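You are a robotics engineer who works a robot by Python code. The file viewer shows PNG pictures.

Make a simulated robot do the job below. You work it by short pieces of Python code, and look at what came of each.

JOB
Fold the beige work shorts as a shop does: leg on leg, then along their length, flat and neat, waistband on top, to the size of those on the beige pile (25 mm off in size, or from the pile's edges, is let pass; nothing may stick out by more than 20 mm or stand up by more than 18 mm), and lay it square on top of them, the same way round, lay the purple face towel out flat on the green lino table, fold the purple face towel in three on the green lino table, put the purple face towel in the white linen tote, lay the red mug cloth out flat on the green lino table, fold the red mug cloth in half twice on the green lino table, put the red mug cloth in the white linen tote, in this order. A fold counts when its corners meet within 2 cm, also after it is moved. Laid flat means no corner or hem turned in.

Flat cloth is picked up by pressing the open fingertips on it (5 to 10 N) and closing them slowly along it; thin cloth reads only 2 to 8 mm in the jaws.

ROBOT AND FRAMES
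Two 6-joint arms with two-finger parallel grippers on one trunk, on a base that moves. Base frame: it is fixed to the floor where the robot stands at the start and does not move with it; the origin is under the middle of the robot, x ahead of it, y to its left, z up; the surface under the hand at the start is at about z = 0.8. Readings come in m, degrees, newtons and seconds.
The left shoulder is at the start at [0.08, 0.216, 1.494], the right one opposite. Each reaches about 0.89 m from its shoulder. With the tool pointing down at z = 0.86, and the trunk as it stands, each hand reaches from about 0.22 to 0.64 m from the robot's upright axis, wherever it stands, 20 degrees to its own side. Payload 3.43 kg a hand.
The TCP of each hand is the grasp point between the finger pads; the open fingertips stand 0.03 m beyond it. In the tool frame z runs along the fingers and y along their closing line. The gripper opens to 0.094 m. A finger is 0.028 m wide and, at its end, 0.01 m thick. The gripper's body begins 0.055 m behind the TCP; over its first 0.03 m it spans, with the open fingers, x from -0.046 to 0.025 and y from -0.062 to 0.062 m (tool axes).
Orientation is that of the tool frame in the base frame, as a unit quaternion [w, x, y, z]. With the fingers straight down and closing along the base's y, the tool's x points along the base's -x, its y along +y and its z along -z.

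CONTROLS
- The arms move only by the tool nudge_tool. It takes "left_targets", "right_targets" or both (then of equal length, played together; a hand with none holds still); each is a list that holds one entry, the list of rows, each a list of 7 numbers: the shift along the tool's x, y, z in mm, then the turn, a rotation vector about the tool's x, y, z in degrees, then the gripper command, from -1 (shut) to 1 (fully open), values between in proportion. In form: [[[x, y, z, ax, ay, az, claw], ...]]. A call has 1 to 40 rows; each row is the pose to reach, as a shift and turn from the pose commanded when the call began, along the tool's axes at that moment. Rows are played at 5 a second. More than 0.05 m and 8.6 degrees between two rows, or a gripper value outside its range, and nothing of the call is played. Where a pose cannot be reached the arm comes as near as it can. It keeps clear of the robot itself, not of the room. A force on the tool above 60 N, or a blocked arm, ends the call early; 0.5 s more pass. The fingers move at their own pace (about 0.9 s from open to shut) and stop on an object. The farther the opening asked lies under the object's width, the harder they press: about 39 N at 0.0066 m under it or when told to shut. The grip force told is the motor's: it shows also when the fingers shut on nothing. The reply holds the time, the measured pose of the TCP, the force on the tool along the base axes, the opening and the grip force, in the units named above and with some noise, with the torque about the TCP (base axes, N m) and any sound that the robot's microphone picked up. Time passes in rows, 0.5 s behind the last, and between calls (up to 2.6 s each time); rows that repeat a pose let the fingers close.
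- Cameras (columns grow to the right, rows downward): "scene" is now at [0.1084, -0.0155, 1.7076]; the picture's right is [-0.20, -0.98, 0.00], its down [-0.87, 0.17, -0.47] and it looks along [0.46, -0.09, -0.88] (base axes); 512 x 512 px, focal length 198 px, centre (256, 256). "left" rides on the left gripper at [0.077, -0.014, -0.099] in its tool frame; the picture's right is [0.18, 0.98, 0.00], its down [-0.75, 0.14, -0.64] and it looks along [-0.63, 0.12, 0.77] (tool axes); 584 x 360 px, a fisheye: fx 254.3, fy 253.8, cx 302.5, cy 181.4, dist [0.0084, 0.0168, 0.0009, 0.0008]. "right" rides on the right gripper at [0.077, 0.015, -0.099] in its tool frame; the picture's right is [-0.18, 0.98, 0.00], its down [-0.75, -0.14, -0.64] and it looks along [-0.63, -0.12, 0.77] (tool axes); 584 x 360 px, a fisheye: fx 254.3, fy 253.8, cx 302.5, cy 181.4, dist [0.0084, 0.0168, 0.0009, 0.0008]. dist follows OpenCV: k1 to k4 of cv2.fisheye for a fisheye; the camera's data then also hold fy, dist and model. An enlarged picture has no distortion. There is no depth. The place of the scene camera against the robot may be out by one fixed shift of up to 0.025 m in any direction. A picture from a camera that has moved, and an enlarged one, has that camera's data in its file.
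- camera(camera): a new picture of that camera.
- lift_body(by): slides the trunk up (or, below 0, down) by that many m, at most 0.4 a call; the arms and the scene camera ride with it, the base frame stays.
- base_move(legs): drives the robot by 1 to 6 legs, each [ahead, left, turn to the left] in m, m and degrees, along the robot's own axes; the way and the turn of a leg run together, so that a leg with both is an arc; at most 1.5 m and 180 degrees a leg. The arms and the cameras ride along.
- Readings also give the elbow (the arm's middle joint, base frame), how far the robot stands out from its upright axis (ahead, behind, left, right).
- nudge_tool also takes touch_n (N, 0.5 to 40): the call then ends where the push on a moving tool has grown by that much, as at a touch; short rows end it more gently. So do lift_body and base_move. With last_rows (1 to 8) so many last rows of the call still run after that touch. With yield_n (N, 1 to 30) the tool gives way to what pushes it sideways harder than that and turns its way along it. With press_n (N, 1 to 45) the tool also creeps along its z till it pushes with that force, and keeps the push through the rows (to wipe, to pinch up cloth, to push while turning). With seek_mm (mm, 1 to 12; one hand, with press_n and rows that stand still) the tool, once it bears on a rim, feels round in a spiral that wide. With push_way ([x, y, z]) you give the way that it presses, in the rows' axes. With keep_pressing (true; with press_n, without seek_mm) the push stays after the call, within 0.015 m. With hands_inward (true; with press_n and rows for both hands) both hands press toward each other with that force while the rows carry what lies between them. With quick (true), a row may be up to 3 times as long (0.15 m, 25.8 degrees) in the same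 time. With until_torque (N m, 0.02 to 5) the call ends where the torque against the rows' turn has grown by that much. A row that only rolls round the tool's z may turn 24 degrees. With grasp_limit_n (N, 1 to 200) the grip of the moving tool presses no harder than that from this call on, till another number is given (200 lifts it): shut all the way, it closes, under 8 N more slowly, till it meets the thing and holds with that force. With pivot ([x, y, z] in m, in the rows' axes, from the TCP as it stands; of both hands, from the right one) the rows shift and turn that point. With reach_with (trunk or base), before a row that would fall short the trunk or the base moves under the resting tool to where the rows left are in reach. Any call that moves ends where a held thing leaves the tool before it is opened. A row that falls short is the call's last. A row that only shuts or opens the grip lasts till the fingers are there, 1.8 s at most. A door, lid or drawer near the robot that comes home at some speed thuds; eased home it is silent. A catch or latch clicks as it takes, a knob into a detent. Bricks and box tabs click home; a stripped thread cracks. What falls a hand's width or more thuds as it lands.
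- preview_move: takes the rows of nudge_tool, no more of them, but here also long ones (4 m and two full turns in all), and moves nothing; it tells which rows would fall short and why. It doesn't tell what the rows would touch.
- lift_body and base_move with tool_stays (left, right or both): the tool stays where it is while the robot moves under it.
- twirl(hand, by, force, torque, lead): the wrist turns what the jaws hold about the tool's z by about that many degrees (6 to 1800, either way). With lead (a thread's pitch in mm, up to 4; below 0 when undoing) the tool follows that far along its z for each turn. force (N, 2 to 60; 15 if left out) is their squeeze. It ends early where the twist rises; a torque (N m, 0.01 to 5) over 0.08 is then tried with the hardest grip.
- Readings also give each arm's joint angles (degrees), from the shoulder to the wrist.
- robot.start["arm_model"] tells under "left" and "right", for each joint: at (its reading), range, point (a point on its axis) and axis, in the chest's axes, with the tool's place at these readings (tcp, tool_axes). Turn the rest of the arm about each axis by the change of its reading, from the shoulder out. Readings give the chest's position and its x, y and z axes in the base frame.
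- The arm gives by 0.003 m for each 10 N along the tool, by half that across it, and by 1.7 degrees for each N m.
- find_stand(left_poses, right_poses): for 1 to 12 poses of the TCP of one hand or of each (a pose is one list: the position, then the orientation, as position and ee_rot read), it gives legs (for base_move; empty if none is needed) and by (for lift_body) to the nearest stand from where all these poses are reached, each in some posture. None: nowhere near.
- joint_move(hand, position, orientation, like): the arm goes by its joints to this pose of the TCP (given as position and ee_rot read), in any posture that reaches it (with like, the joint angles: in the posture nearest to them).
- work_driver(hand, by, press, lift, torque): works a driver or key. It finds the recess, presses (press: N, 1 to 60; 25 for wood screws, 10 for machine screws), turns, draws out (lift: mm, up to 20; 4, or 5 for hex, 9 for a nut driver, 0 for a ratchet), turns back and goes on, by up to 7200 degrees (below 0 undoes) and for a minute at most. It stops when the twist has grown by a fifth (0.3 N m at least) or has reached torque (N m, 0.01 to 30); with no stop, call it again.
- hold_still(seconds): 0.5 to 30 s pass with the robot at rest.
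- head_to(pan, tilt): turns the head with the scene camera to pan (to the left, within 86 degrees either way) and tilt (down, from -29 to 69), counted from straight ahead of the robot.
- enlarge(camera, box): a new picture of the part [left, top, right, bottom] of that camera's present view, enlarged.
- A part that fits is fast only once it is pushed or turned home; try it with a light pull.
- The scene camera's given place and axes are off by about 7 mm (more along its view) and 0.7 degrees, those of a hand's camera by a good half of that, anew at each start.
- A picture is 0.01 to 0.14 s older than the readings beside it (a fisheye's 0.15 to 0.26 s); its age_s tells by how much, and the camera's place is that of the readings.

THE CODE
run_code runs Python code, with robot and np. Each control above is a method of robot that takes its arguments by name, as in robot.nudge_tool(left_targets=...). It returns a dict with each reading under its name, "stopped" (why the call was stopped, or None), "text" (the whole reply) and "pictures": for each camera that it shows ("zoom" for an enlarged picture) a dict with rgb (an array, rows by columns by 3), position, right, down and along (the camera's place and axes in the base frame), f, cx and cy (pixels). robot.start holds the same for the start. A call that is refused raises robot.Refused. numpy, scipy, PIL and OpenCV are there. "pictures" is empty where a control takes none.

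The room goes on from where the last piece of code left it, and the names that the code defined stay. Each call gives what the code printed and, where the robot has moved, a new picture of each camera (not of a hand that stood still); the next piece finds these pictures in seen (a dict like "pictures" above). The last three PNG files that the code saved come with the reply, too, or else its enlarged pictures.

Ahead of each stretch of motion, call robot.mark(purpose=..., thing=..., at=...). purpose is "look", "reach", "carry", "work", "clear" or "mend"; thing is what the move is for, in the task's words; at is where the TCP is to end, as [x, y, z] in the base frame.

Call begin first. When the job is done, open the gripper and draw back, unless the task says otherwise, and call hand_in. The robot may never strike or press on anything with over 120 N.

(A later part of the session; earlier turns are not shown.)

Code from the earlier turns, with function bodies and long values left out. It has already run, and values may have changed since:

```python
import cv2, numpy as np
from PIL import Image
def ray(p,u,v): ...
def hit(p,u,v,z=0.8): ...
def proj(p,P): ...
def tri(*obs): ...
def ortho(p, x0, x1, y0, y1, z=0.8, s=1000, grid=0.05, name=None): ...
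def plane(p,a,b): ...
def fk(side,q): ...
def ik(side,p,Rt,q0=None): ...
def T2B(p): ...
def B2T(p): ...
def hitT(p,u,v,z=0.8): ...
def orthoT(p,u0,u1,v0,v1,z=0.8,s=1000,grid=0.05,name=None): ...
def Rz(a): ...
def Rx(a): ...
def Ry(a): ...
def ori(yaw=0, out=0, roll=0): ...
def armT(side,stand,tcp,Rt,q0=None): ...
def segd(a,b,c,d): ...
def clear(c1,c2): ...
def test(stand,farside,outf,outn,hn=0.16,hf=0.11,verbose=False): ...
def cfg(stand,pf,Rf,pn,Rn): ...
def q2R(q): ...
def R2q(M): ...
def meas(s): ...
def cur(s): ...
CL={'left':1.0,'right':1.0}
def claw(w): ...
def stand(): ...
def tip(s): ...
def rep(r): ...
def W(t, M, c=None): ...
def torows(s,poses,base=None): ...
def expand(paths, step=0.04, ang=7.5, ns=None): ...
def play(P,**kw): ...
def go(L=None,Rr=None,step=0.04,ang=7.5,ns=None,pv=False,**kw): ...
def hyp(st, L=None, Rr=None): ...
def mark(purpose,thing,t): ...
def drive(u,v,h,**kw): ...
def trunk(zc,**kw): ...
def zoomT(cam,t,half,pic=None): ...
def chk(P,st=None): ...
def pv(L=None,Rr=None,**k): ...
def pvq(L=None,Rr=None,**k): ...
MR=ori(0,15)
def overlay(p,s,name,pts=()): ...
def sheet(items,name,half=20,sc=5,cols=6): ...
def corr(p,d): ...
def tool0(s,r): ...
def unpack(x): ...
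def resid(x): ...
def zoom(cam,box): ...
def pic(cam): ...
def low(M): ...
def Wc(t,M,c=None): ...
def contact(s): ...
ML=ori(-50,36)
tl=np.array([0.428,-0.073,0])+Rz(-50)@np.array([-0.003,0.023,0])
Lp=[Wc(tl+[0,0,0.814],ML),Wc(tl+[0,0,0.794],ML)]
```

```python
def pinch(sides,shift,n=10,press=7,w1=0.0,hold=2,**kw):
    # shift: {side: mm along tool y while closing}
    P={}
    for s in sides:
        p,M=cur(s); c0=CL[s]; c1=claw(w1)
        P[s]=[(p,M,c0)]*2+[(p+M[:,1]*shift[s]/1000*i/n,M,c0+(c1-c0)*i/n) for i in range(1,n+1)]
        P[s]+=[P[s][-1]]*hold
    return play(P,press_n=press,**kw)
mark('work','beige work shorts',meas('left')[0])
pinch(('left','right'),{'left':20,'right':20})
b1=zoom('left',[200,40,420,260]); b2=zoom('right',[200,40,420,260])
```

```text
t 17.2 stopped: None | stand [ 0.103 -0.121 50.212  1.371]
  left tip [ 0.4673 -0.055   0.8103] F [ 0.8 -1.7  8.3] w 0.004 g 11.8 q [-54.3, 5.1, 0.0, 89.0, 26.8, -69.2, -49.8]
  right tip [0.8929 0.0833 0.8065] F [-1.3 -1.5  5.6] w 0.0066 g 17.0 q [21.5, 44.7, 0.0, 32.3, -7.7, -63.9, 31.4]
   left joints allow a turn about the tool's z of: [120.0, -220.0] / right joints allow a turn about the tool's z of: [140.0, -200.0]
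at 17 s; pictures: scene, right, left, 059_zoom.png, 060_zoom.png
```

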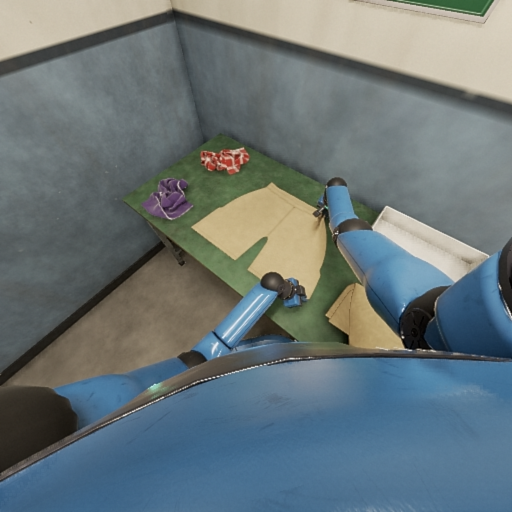

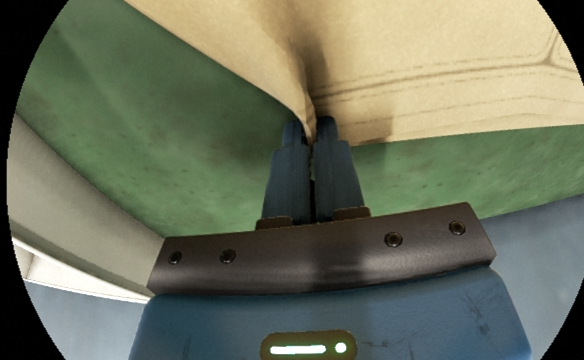

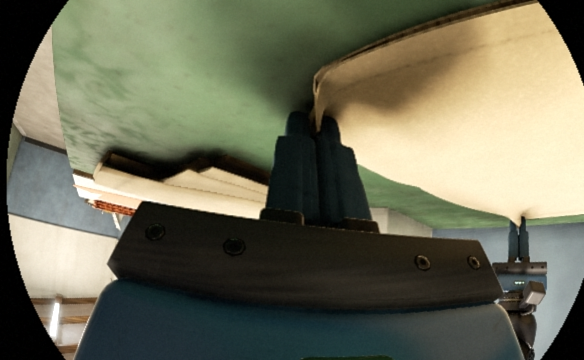

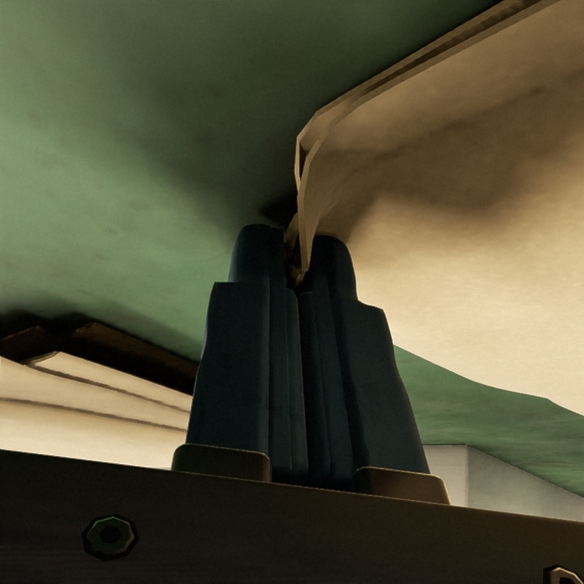

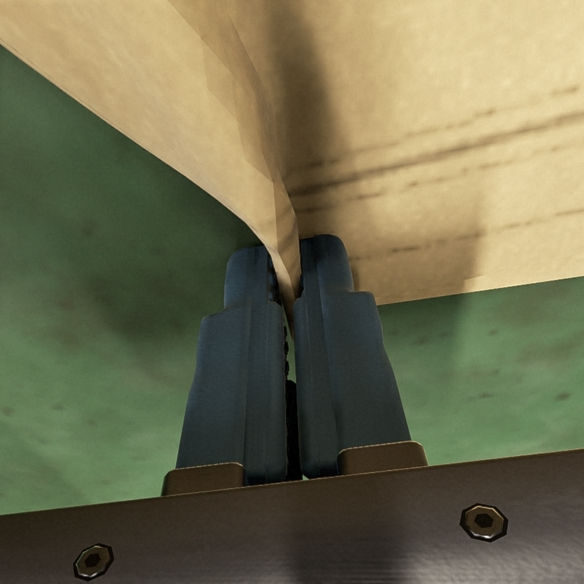

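```python
print(contact('left'),contact('right'))
L1=[Wc((0.460,-0.035,0.845),ori(-47,36),-1),Wc((0.462,0.0,0.915),ori(-35,38),-1),Wc((0.465,0.055,0.975),ori(-18,42),-1),Wc((0.468,0.115,1.01),ori(0,44),-1)]
R1=[Wc((0.879,0.087,0.825),ori(0,15),-1),Wc((0.879,0.095,0.853),ori(0,17),-1),Wc((0.879,0.108,0.877),ori(0,19),-1),Wc((0.879,0.122,0.892),ori(0,21),-1)]
tx,P=pvq(L1,R1,step=0.02,ang=6); print(tx); chk(P)
st2=(0.105,0.13,50.2,1.371)
L2=[Wc((0.468,0.365,1.01),ori(0,44)),Wc((0.465,0.43,0.97),ori(18,42)),Wc((0.463,0.485,0.905),ori(35,38)),Wc((0.4625,0.524,0.815),ori(48,36))]
R2=[Wc((0.879,0.372,0.892),ori(0,21)),Wc((0.879,0.38,0.875),ori(0,23)),Wc((0.879,0.39,0.85),ori(0,25)),Wc((0.879,0.395,0.815),ori(0,27))]
chk({'left':L2,'right':R2},st2)
```

```text
[ 0.46   -0.0464  0.802 ] [0.8794 0.0833 0.8029]
every row is in reach
0 [-54.   5.  92.  26. -71. -48.] 0.0 [ 21.  44.  35.  -8. -66.  31.] 0.0 clear 0.148 elb 1.01 1.14
1 [-54.   5.  95.  25. -74. -46.] 0.0 [ 21.  44.  37.  -8. -68.  31.] 0.0 clear 0.138 elb 1.01 1.13
2 [-53.   5.  97.  25. -76. -44.] 0.0 [ 21.  43.  39.  -8. -70.  31.] 0.0 clear 0.129 elb 1.01 1.13
3 [-52.   4. 101.  24. -77. -41.] 0.0 [ 21.  43.  42.  -8. -71.  31.] 0.0 clear 0.120 elb 1.01 1.13
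4 [-52.   4. 104.  23. -79. -38.] 0.0 [ 21.  42.  44.  -8. -72.  31.] 0.0 clear 0.112 elb 1.01 1.13
5 [-51.   4. 108.  22. -81. -35.] 0.0 [ 20.  41.  47.  -8. -74.  31.] 0.0 clear 0.103 elb 1.01 1.12
6 [-50.   4. 111.  21. -82. -32.] 0.0 [ 20.  41.  49.  -9. -75.  31.] 0.0 clear 0.094 elb 1.01 1.12
7 [-50.   3. 113.  20. -83. -29.] 0.0 [ 20.  41.  50.  -9. -75.  32.] 0.0 clear 0.091 elb 1.01 1.12
8 [-49.   3. 115.  18. -83. -26.] 0.0 [ 19.  41.  51.  -9. -76.  32.] 0.0 clear 0.089 elb 1.01 1.12
9 [-48.   3. 118.  17. -83. -23.] 0.0 [ 19.  41.  52. -10. -77.  32.] 0.0 clear 0.088 elb 1.01 1.12
10 [-47.   3. 120.  16. -84. -21.] 0.0 [ 19.  41.  53. -10. -77.  32.] 0.0 clear 0.088 elb 1.01 1.12
11 [-46.   3. 122.  14. -85. -18.] 0.0 [ 19.  40.  53. -10. -78.  32.] 0.0 clear 0.089 elb 1.01 1.12
12 [-46.   3. 123.  12. -85. -15.] 0.0 [ 18.  40.  54. -10. -78.  33.] 0.0 clear 0.093 elb 1.01 1.12
13 [-45.   3. 124.  10. -85. -11.] 0.0 [ 18.  40.  55. -11. -78.  33.] 0.0 clear 0.097 elb 1.01 1.12
14 [-44.   3. 125.   7. -86.  -8.] 0.0 [ 17.  41.  55. -11. -78.  33.] 0.0 clear 0.102 elb 1.01 1.12
15 [-44.   4. 126.   5. -86.  -5.] 0.0 [ 17.  41.  55. -12. -78.  34.] 0.0 clear 0.108 elb 1.01 1.12
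0 [-44.   4. 127.   4. -86.  -5.] 0.0 [ 17.  40.  56. -12. -79.  34.] 0.0 clear 0.107 elb 1.01 1.12
1 [-41.   3. 121.  -6. -82.   7.] 0.0 [ 16.  40.  53. -13. -74.  36.] 0.0 clear 0.149 elb 1.01 1.12
2 [-38.   4. 108. -14. -77.  22.] 0.0 [ 15.  40.  47. -15. -68.  39.] 0.0 clear 0.168 elb 1.01 1.12
3 [-36.   7.  89. -21. -66.  37.] 0.0 [ 14.  42.  37. -19. -58.  43.] 0.0 clear 0.188 elb 1.02 1.13
at 17 s; pictures: scene
```

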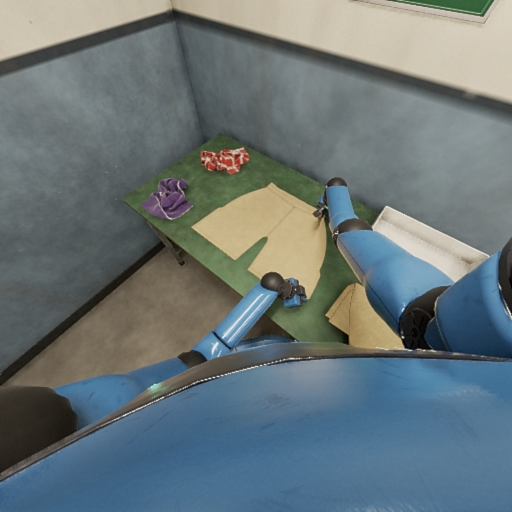

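```python
L1=[Wc((0.460,-0.037,0.845),ori(-47,36),-1),Wc((0.462,-0.002,0.915),ori(-35,36),-1),Wc((0.465,0.055,0.975),ori(-18,35),-1),Wc((0.468,0.115,1.01),ori(0,34),-1)]
print(pvq(L1,R1,step=0.02,ang=6)[0])
mark('work','beige work shorts',L1[-1][0])
go(L1,R1,step=0.02,ang=6)
s_=zoom('scene',[170,150,370,350])
```

```text
every row is in reach
t 21.4 stopped: None | stand [ 0.106 -0.12  50.212  1.371]
  left tip [0.4815 0.1156 1.0138] F [ 1.5  0.6 -2.1] w 0.004 g 11.8 q [-44.6, 10.7, 0.0, 122.0, 3.0, -99.2, -4.3]
  right tip [0.893  0.1227 0.8927] F [-0.5  1.1 -1.4] w 0.0063 g 16.0 q [16.9, 40.5, 0.0, 54.9, -11.6, -78.3, 33.8]
   left joints allow a turn about the tool's z of: [160.0, -170.0] / right joints allow a turn about the tool's z of: [130.0, -200.0]
at 22 s; pictures: scene, right, left, 066_zoom.png
```

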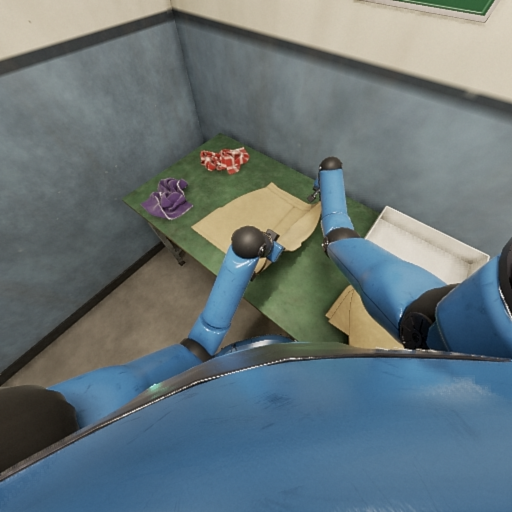

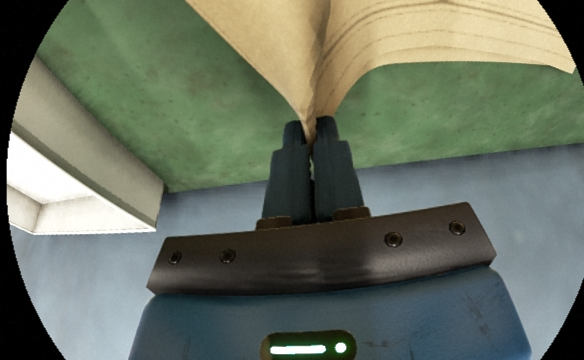

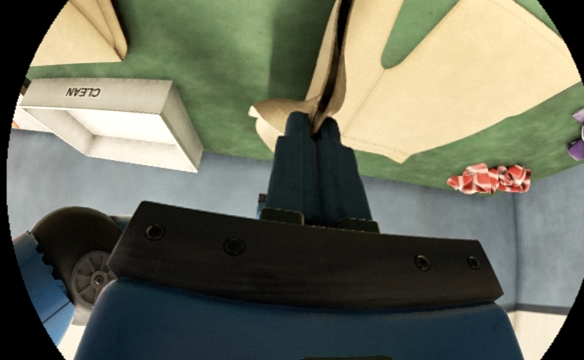

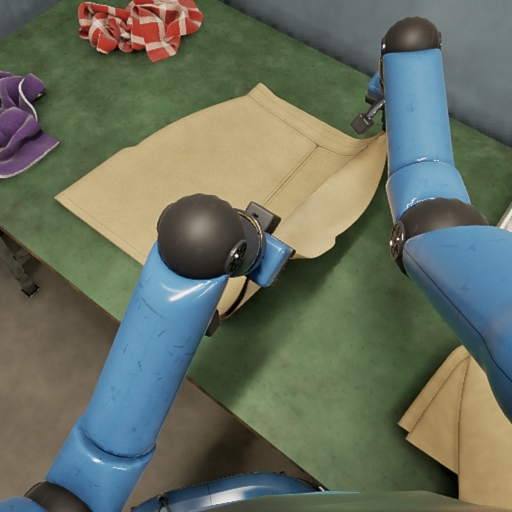

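```python
mark('work','beige work shorts',(0.47,0.365,1.03))
drive(0.105,0.128,stand()[2])
s_=zoom('scene',[200,160,400,360])
orthoT(s_,0.3,1.0,-0.1,0.65,0.804,s=1100,name='a.png')
Image.fromarray(s_['rgb']).resize((900,900),Image.BICUBIC).save('b.png')
```

```text
t 24.2 stopped: None | stand [ 0.106  0.135 50.492  1.371]
  left tip [0.4811 0.3723 1.0131] F [ 1.6 -1.1  1. ] w 0.004 g 12.0 q [-44.5, 10.8, 0.0, 121.9, 3.1, -99.2, -4.3]
  right tip [0.8921 0.3811 0.8919] F [-0.7  0.3 -0.8] w 0.0063 g 15.8 q [16.9, 40.6, 0.0, 54.9, -11.7, -78.3, 33.8]
at 24 s; pictures: scene, right, left, a.png, b.png
```

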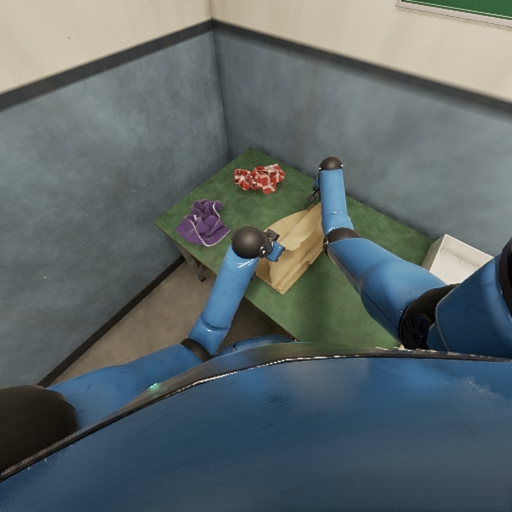

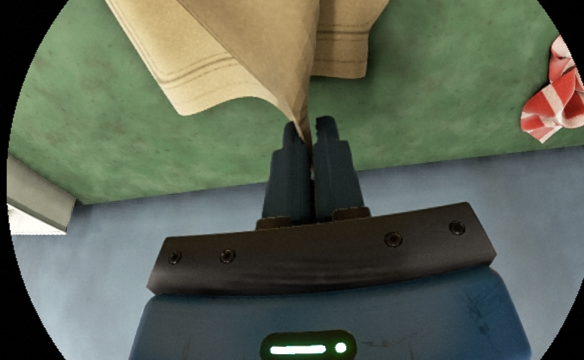

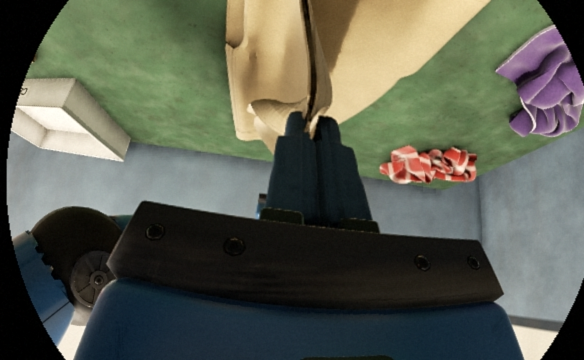

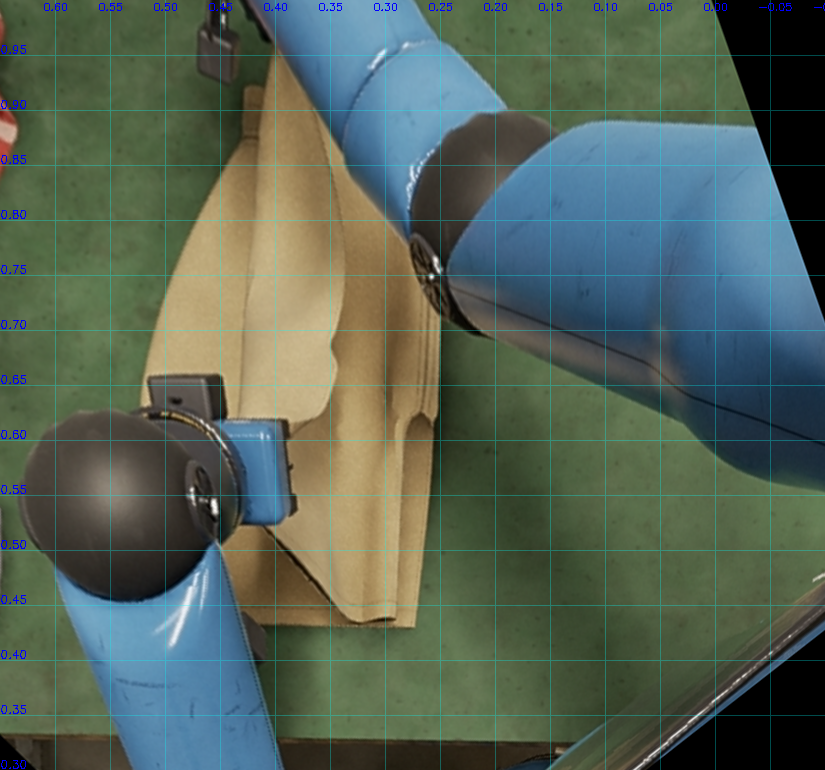

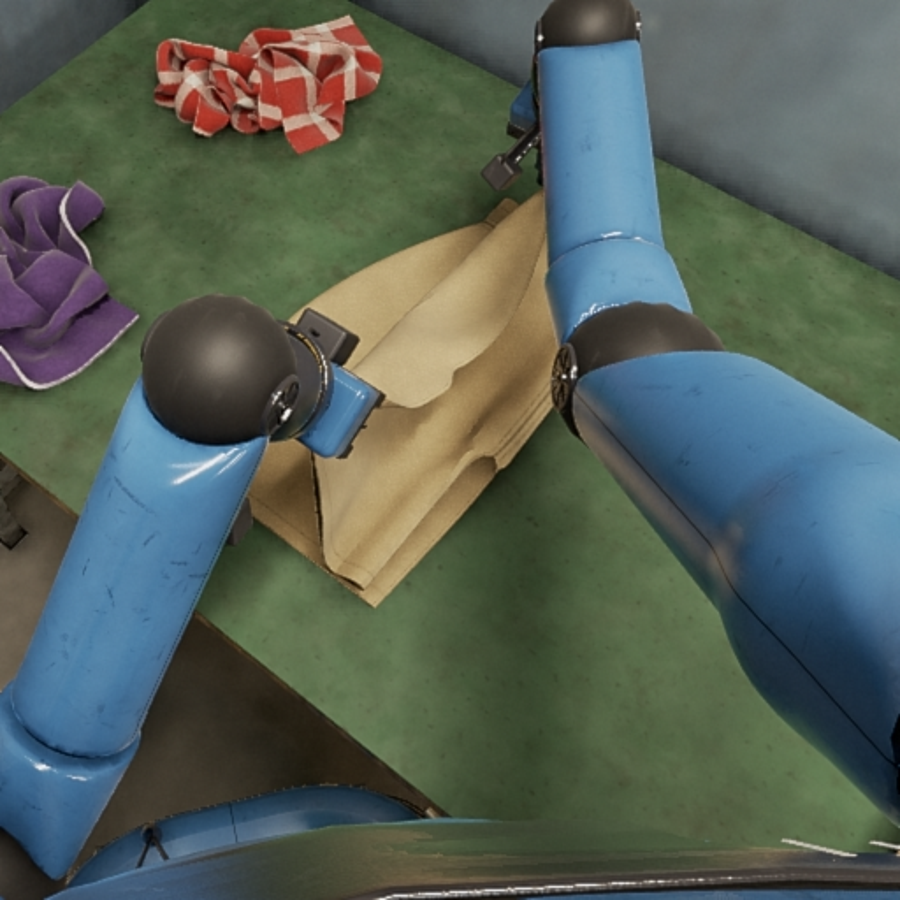

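```python
c1=zoom('left',[230,0,530,100]); c2=zoom('right',[100,0,420,160])
Image.fromarray(c1['rgb']).save('a.png')
orthoT(c1,0.3,1.0,0.1,0.7,0.804,s=1200,name='b.png')
orthoT(c2,0.65,1.0,0.15,0.6,0.804,s=2000,grid=0.02,name='c.png')
print(contact('left'),contact('right'))
```

```text
[0.4694 0.3722 1.0054] [0.8791 0.3809 0.887 ]
at 25 s; pictures: a.png, b.png, c.png
```

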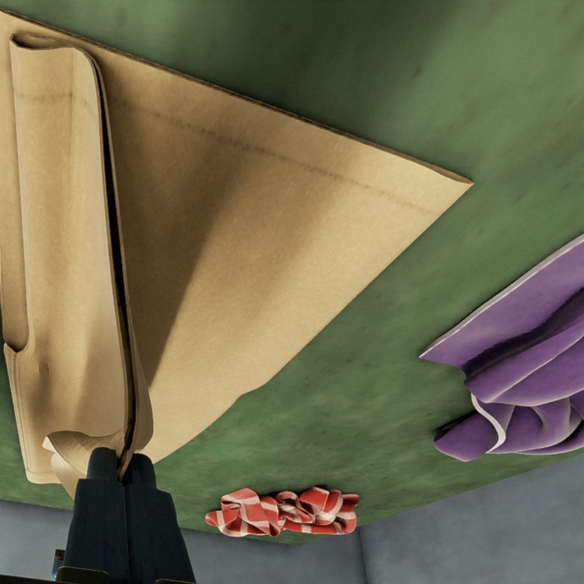

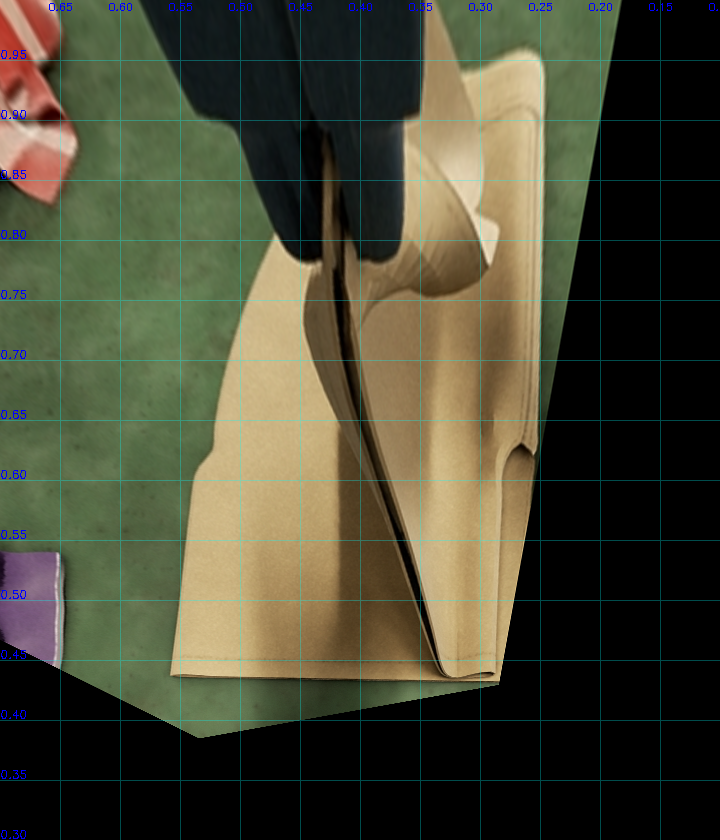

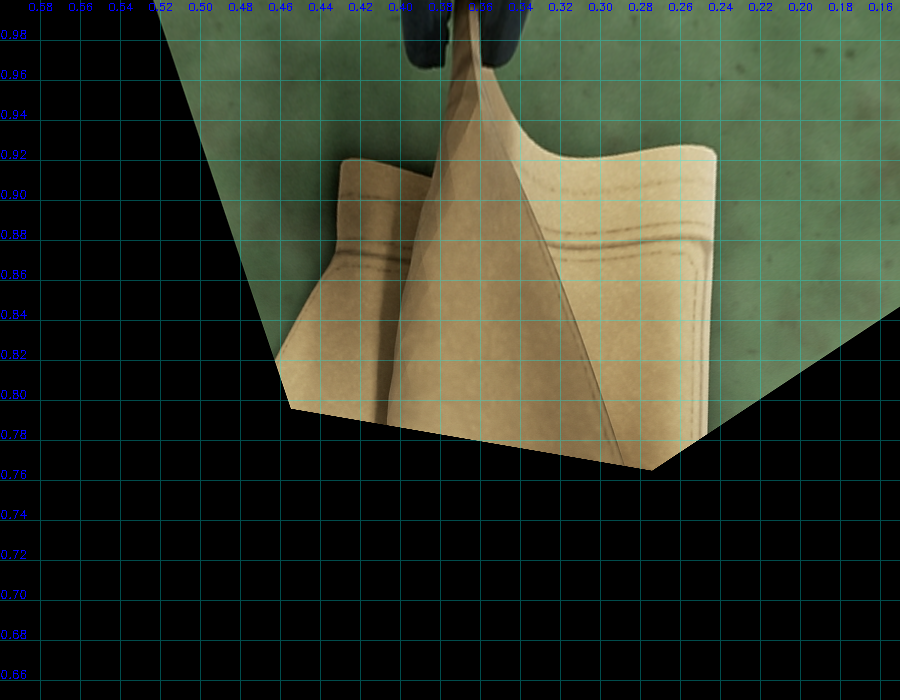

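```python
L2=[Wc((0.469,0.435,0.965),ori(18,35),-1),Wc((0.469,0.492,0.90),ori(35,35),-1),Wc((0.469,0.522,0.85),ori(44,35),-1),Wc((0.469,0.531,0.817),ori(48,35),-1)]
R2=[Wc((0.881,0.383,0.873),ori(0,23),-1),Wc((0.884,0.386,0.852),ori(0,25),-1),Wc((0.886,0.388,0.833),ori(0,27),-1),Wc((0.887,0.389,0.817),ori(0,28),-1)]
print(pvq(L2,R2,step=0.02,ang=6)[0])
mark('work','beige work shorts',L2[-1][0])
go(L2,R2,step=0.02,ang=6)
s_=zoom('scene',[200,160,400,360])
Image.fromarray(s_['rgb']).resize((900,900),Image.BICUBIC).save('b.png')
```

```text
every row is in reach
t 28.3 stopped: None | stand [ 0.105  0.132 50.492  1.371]
  left tip [0.4762 0.5371 0.8259] F [ 2.4 -2.5 -0.1] w 0.004 g 11.5 q [-35.5, 8.5, 0.0, 88.3, -19.7, -67.5, 35.7]
  right tip [0.8984 0.3868 0.8246] F [-1.8  2.   0.4] w 0.0063 g 15.8 q [15.2, 40.2, 0.0, 41.0, -18.3, -58.9, 41.9]
   left joints allow a turn about the tool's z of: [200.0, -130.0] / right joints allow a turn about the tool's z of: [130.0, -210.0]
at 28 s; pictures: scene, right, left, b.png
```

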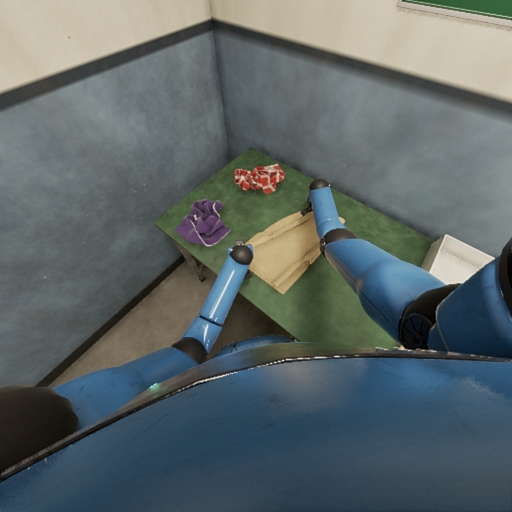

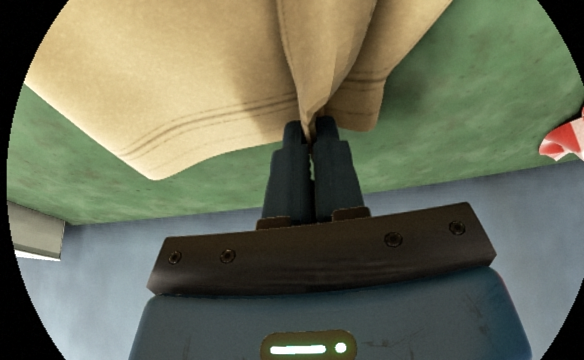

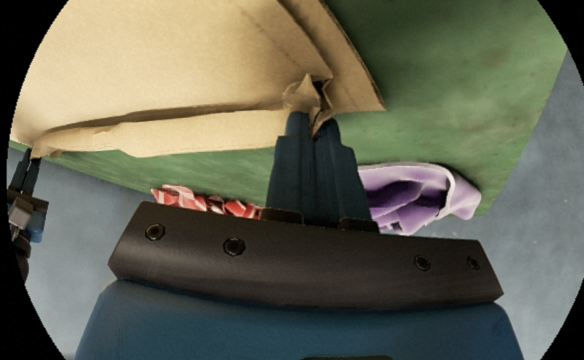

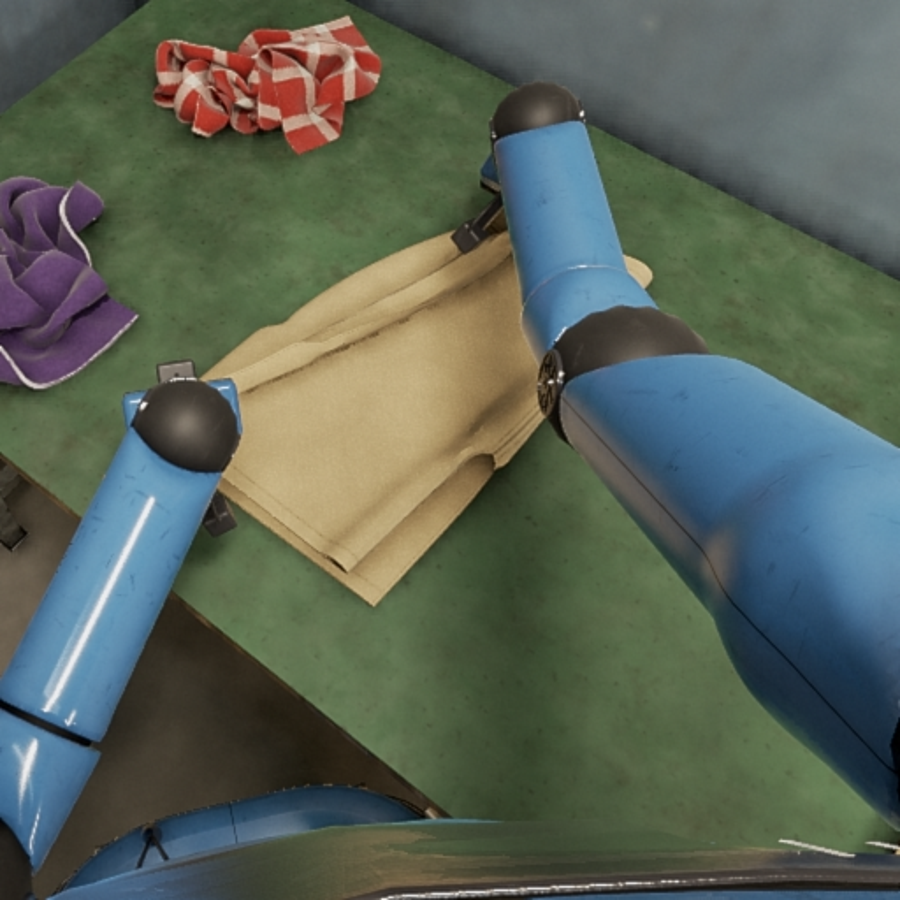

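```python
d1=zoom('scene',[255,240,320,305]); d2=zoom('left',[60,0,400,120])
Image.fromarray(d1['rgb']).resize((900,900),Image.BICUBIC).save('a.png')
Image.fromarray(d2['rgb']).save('b.png')
orthoT(s_,0.35,0.95,0.15,0.65,0.806,s=1400,name='c.png')
```

```text
at 28 s; pictures: a.png, b.png, c.png
```

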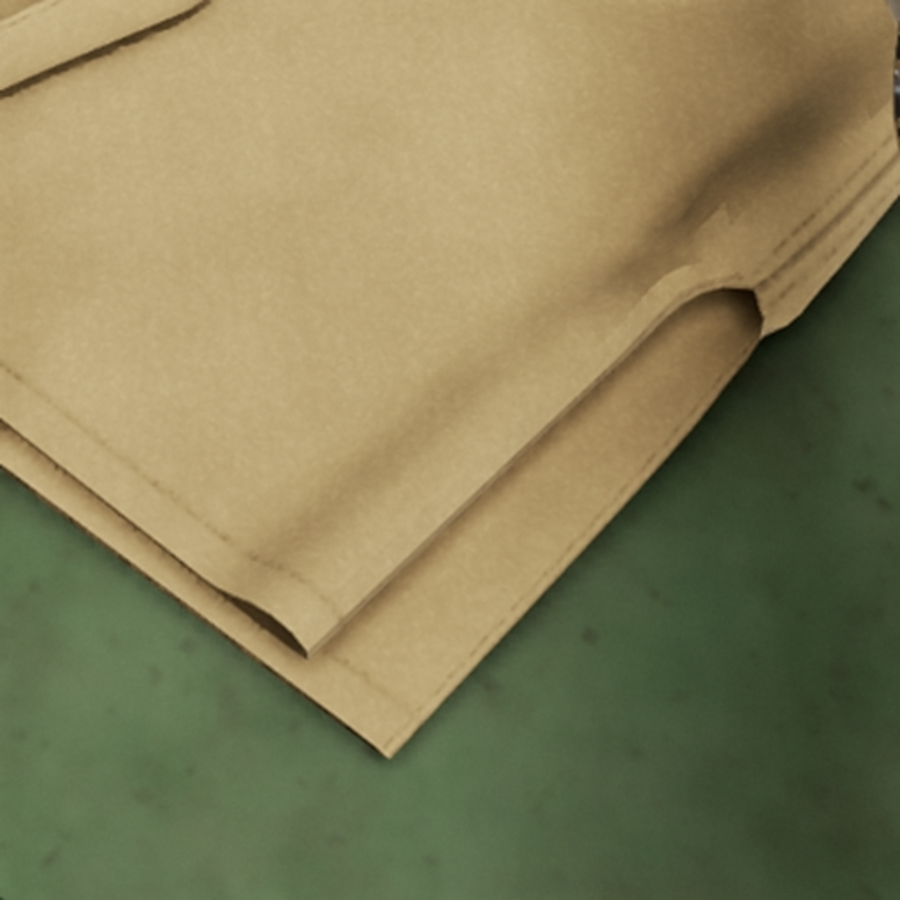

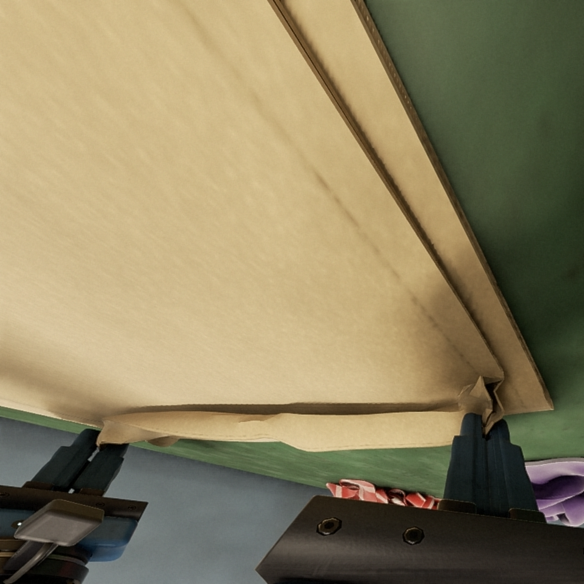

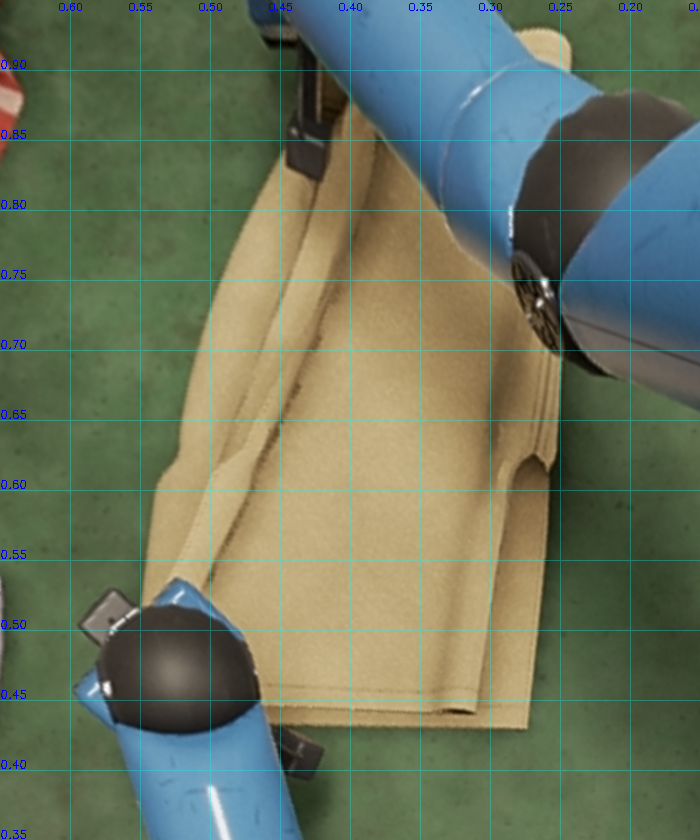

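```python
L3=[Wc((0.466,0.48,0.885),ori(38,35),-1),Wc((0.463,0.40,0.955),ori(22,35),-1),Wc((0.461,0.315,0.995),ori(8,35),-1)]
R3=[Wc((0.886,0.366,0.856),ori(0,25),-1),Wc((0.884,0.328,0.893),ori(0,22),-1),Wc((0.883,0.28,0.918),ori(0,20),-1)]
print(pvq(L3,R3,step=0.025,ang=6)[0])
mark('mend','beige work shorts',L3[-1][0])
go(L3,R3,step=0.025,ang=6)
s_=zoom('scene',[230,170,370,310])
orthoT(s_,0.35,0.95,0.15,0.65,0.806,s=1400,name='a.png')
c1=zoom('left',[180,0,480,100]); c2=zoom('right',[150,0,470,160])
orthoT(c1,0.35,0.95,0.15,0.65,0.806,s=1400,name='b.png')
orthoT(c2,0.65,1.0,0.15,0.6,0.806,s=2000,grid=0.02,name='c.png')
```

```text
every row is in reach
t 31.5 stopped: None | stand [ 0.106  0.132 50.492  1.371]
  left tip [0.4718 0.3142 1.0031] F [ 1.3 -1.2 -1.4] w 0.004 g 11.6 q [-56.5, 7.8, 0.0, 123.0, -8.2, -96.5, 10.4]
  right tip [0.896 0.278 0.923] F [ 0.4  1.4 -0.4] w 0.0063 g 16.5 q [26.4, 32.5, 0.0, 74.9, -7.8, -88.9, 23.0]
   left joints allow a turn about the tool's z of: [180.0, -160.0] / right joints allow a turn about the tool's z of: [150.0, -190.0]
at 32 s; pictures: scene, right, left, a.png, b.png, c.png
```

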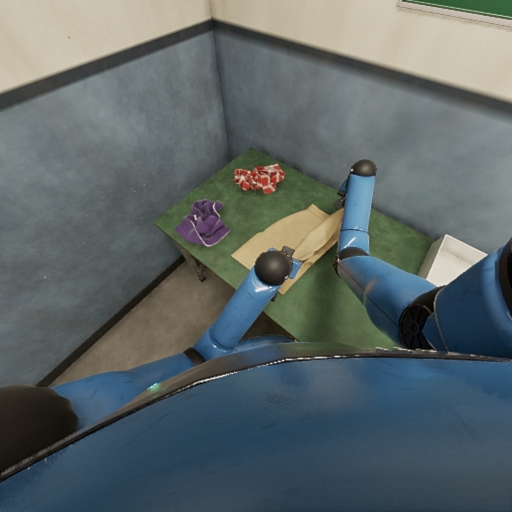

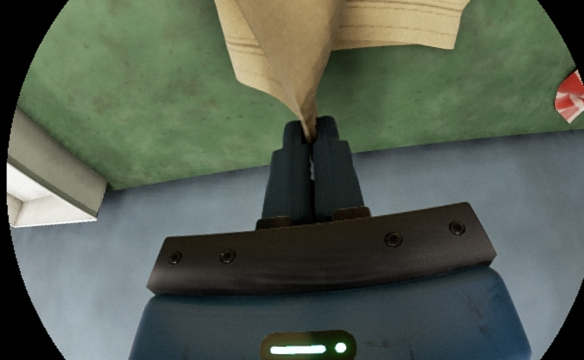

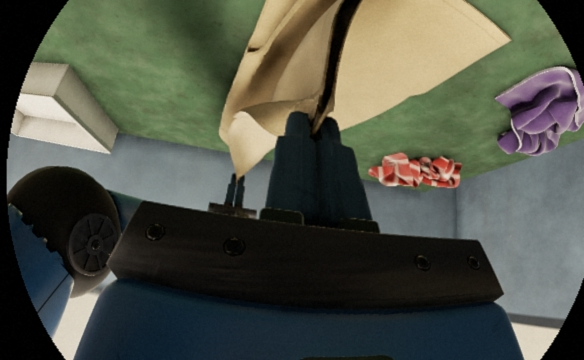

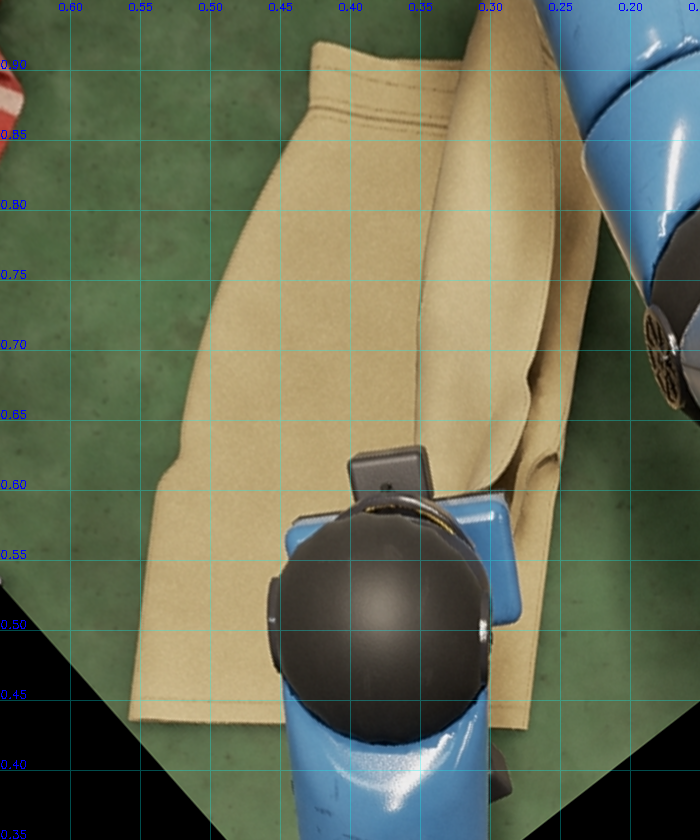

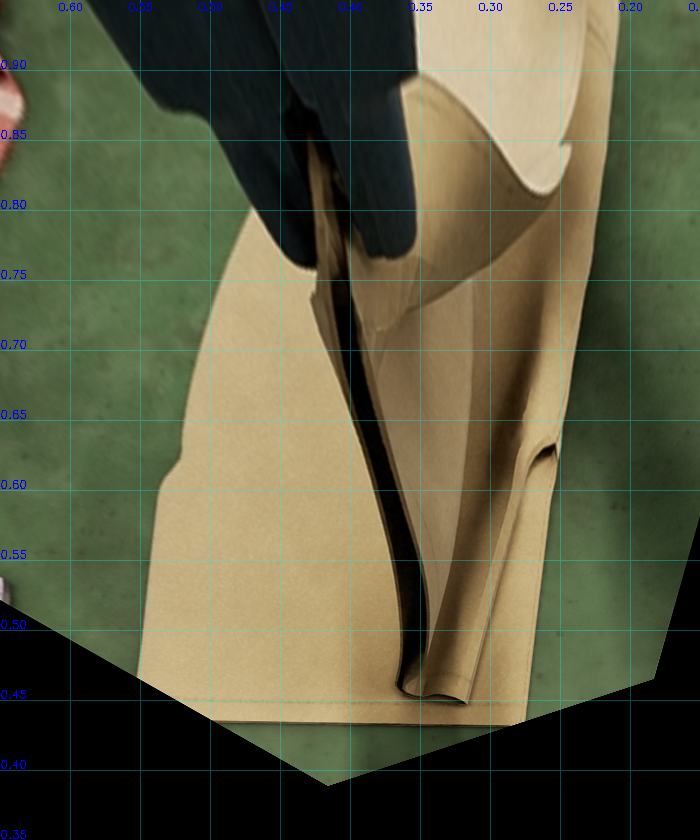

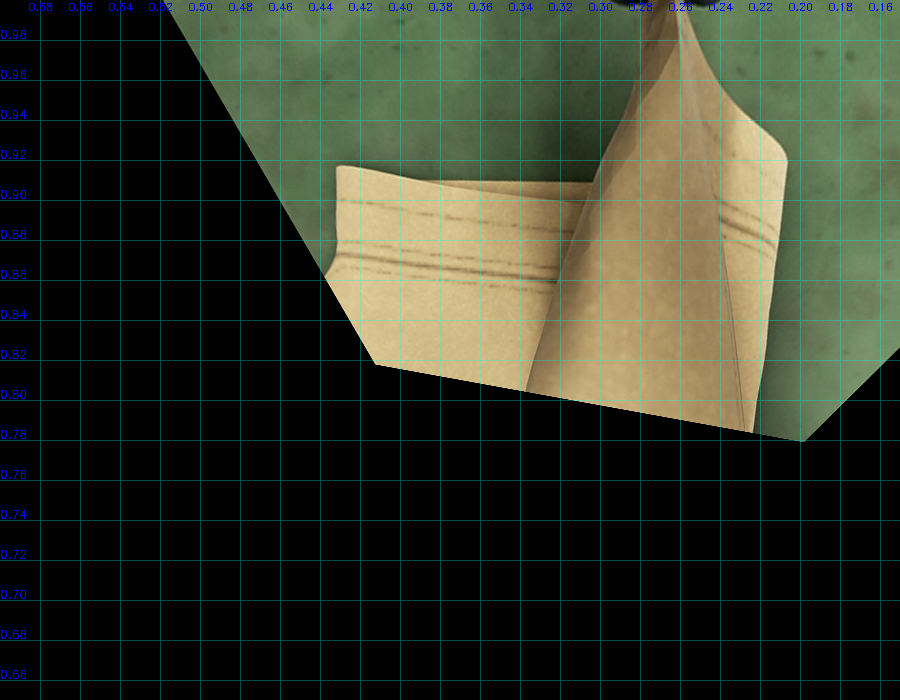

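```python
L3=[Wc((0.455,0.285,1.035),ori(4,33,-12),-1),Wc((0.450,0.24,1.05),ori(0,32,-26),-1)]
R3=[Wc((0.874,0.262,0.932),ori(0,20),-1),Wc((0.867,0.245,0.938),ori(0,20),-1)]
tx=pvq(L3,R3,step=0.015,ang=6)[0]; print(tx)
if tx.startswith('every'):
    mark('mend','beige work shorts',L3[-1][0])
    go(L3,R3,step=0.015,ang=6)
    s_=zoom('scene',[230,170,370,310])
    orthoT(s_,0.35,0.95,0.15,0.65,0.806,s=1400,name='a.png')
    c1=zoom('left',[220,0,520,100])
    orthoT(c1,0.35,0.95,0.15,0.65,0.806,s=1400,name='b.png'); Image.fromarray(c1['rgb']).save('c.png')
```

```text
every row is in reach
t 34.9 stopped: None | stand [ 0.106  0.132 50.492  1.371]
  left tip [0.4617 0.2403 1.0572] F [ 3.2  0.4 -1.4] w 0.004 g 11.4 q [-51.1, 11.5, 0.0, 127.0, 21.9, -102.5, 19.9]
  right tip [0.88   0.2428 0.9435] F [ 0.4  0.3 -1.5] w 0.0063 g 15.5 q [29.2, 28.6, 0.0, 85.2, -7.0, -95.0, 19.6]
   left joints allow a turn about the tool's z of: [190.0, -150.0] / right joints allow a turn about the tool's z of: [150.0, -190.0]
at 35 s; pictures: scene, right, left, a.png, b.png, c.png
```

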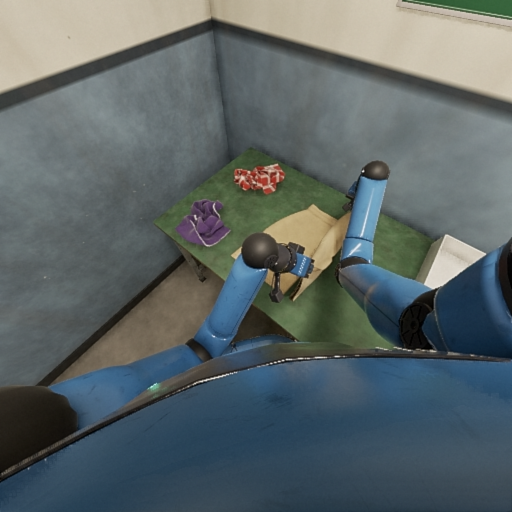

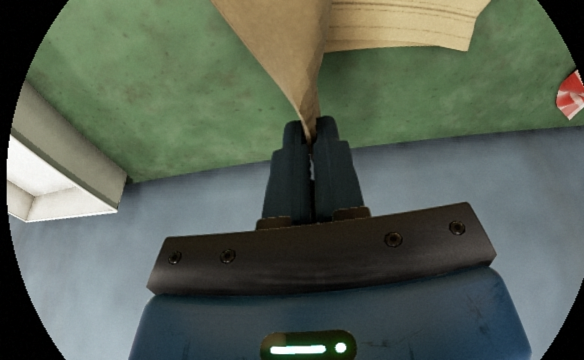

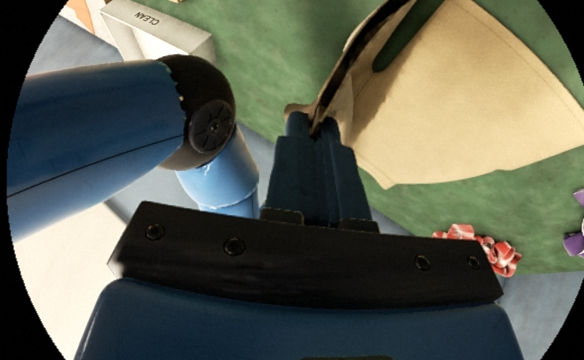

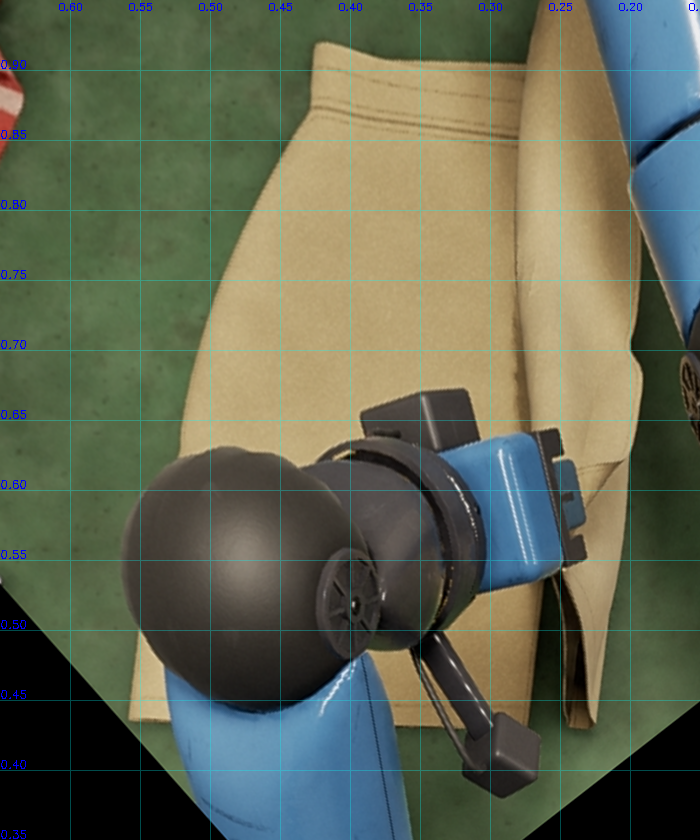

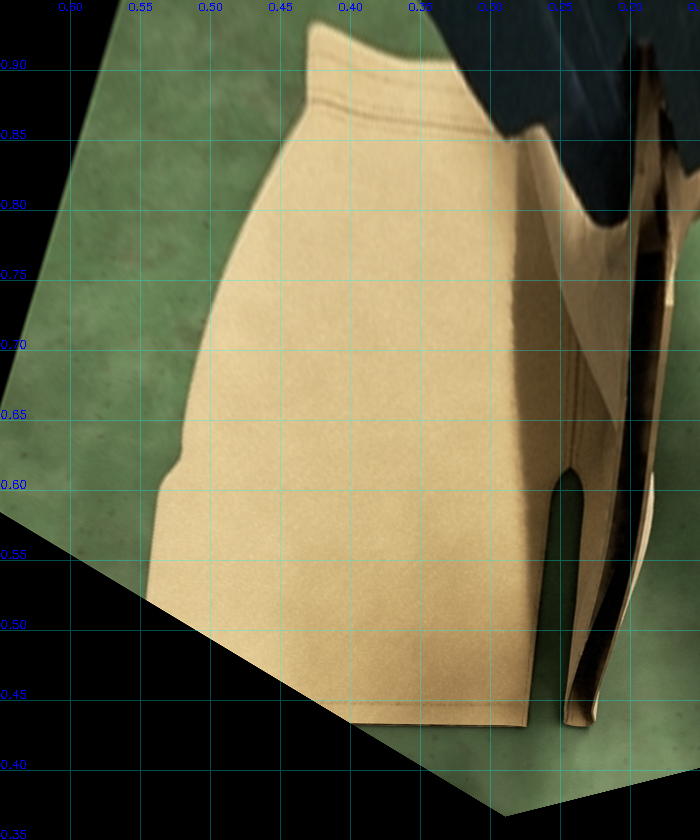

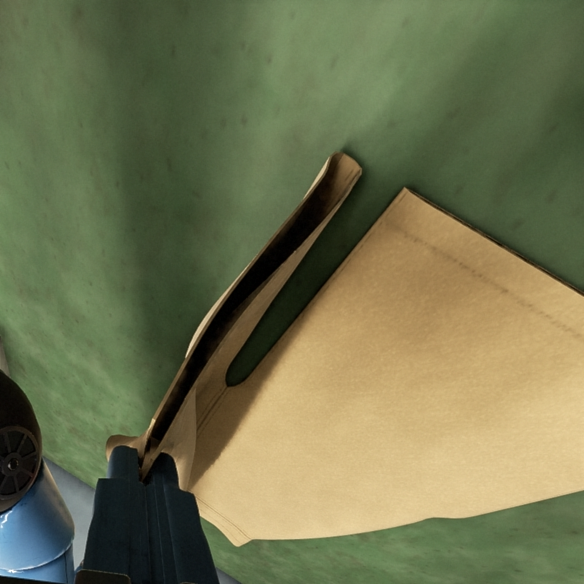

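```python
print(contact('left'),contact('right'),stand())
L3=[Wc((0.451,0.285,1.048),ori(6,32,-22),-1),Wc((0.452,0.325,1.03),ori(12,32,-18),-1)]
R3=[Wc((0.869,0.265,0.934),ori(0,20),-1),Wc((0.873,0.285,0.924),ori(0,20),-1)]
tx=pvq(L3,R3,step=0.015,ang=6)[0]; print(tx)
if tx.startswith('every'):
    mark('work','beige work shorts',L3[-1][0])
    go(L3,R3,step=0.015,ang=6)
    s_=zoom('scene',[230,170,370,310])
    orthoT(s_,0.35,0.95,0.15,0.65,0.806,s=1400,name='a.png')
    c1=zoom('left',[220,0,520,100])
    orthoT(c1,0.35,0.95,0.15,0.65,0.806,s=1400,name='b.png'); Image.fromarray(c1['rgb']).save('c.png')
```

```text
[0.4498 0.2371 1.0505] [0.8668 0.2428 0.9387] [ 0.1057  0.132  50.4923  1.3707]
every row is in reach
t 37.1 stopped: None | stand [ 0.106  0.132 50.492  1.371]
  left tip [0.4631 0.3267 1.037 ] F [ 0.  -1.6 -1. ] w 0.004 g 12.1 q [-45.4, 9.6, 0.0, 127.5, 11.6, -102.4, 18.2]
  right tip [0.886  0.283  0.9294] F [ 0.5 -1.   0.1] w 0.0063 g 15.6 q [25.4, 31.5, 0.0, 77.7, -8.2, -90.9, 23.7]
   left joints allow a turn about the tool's z of: [190.0, -150.0] / right joints allow a turn about the tool's z of: [140.0, -190.0]
at 38 s; pictures: scene, right, left, a.png, b.png, c.png
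```

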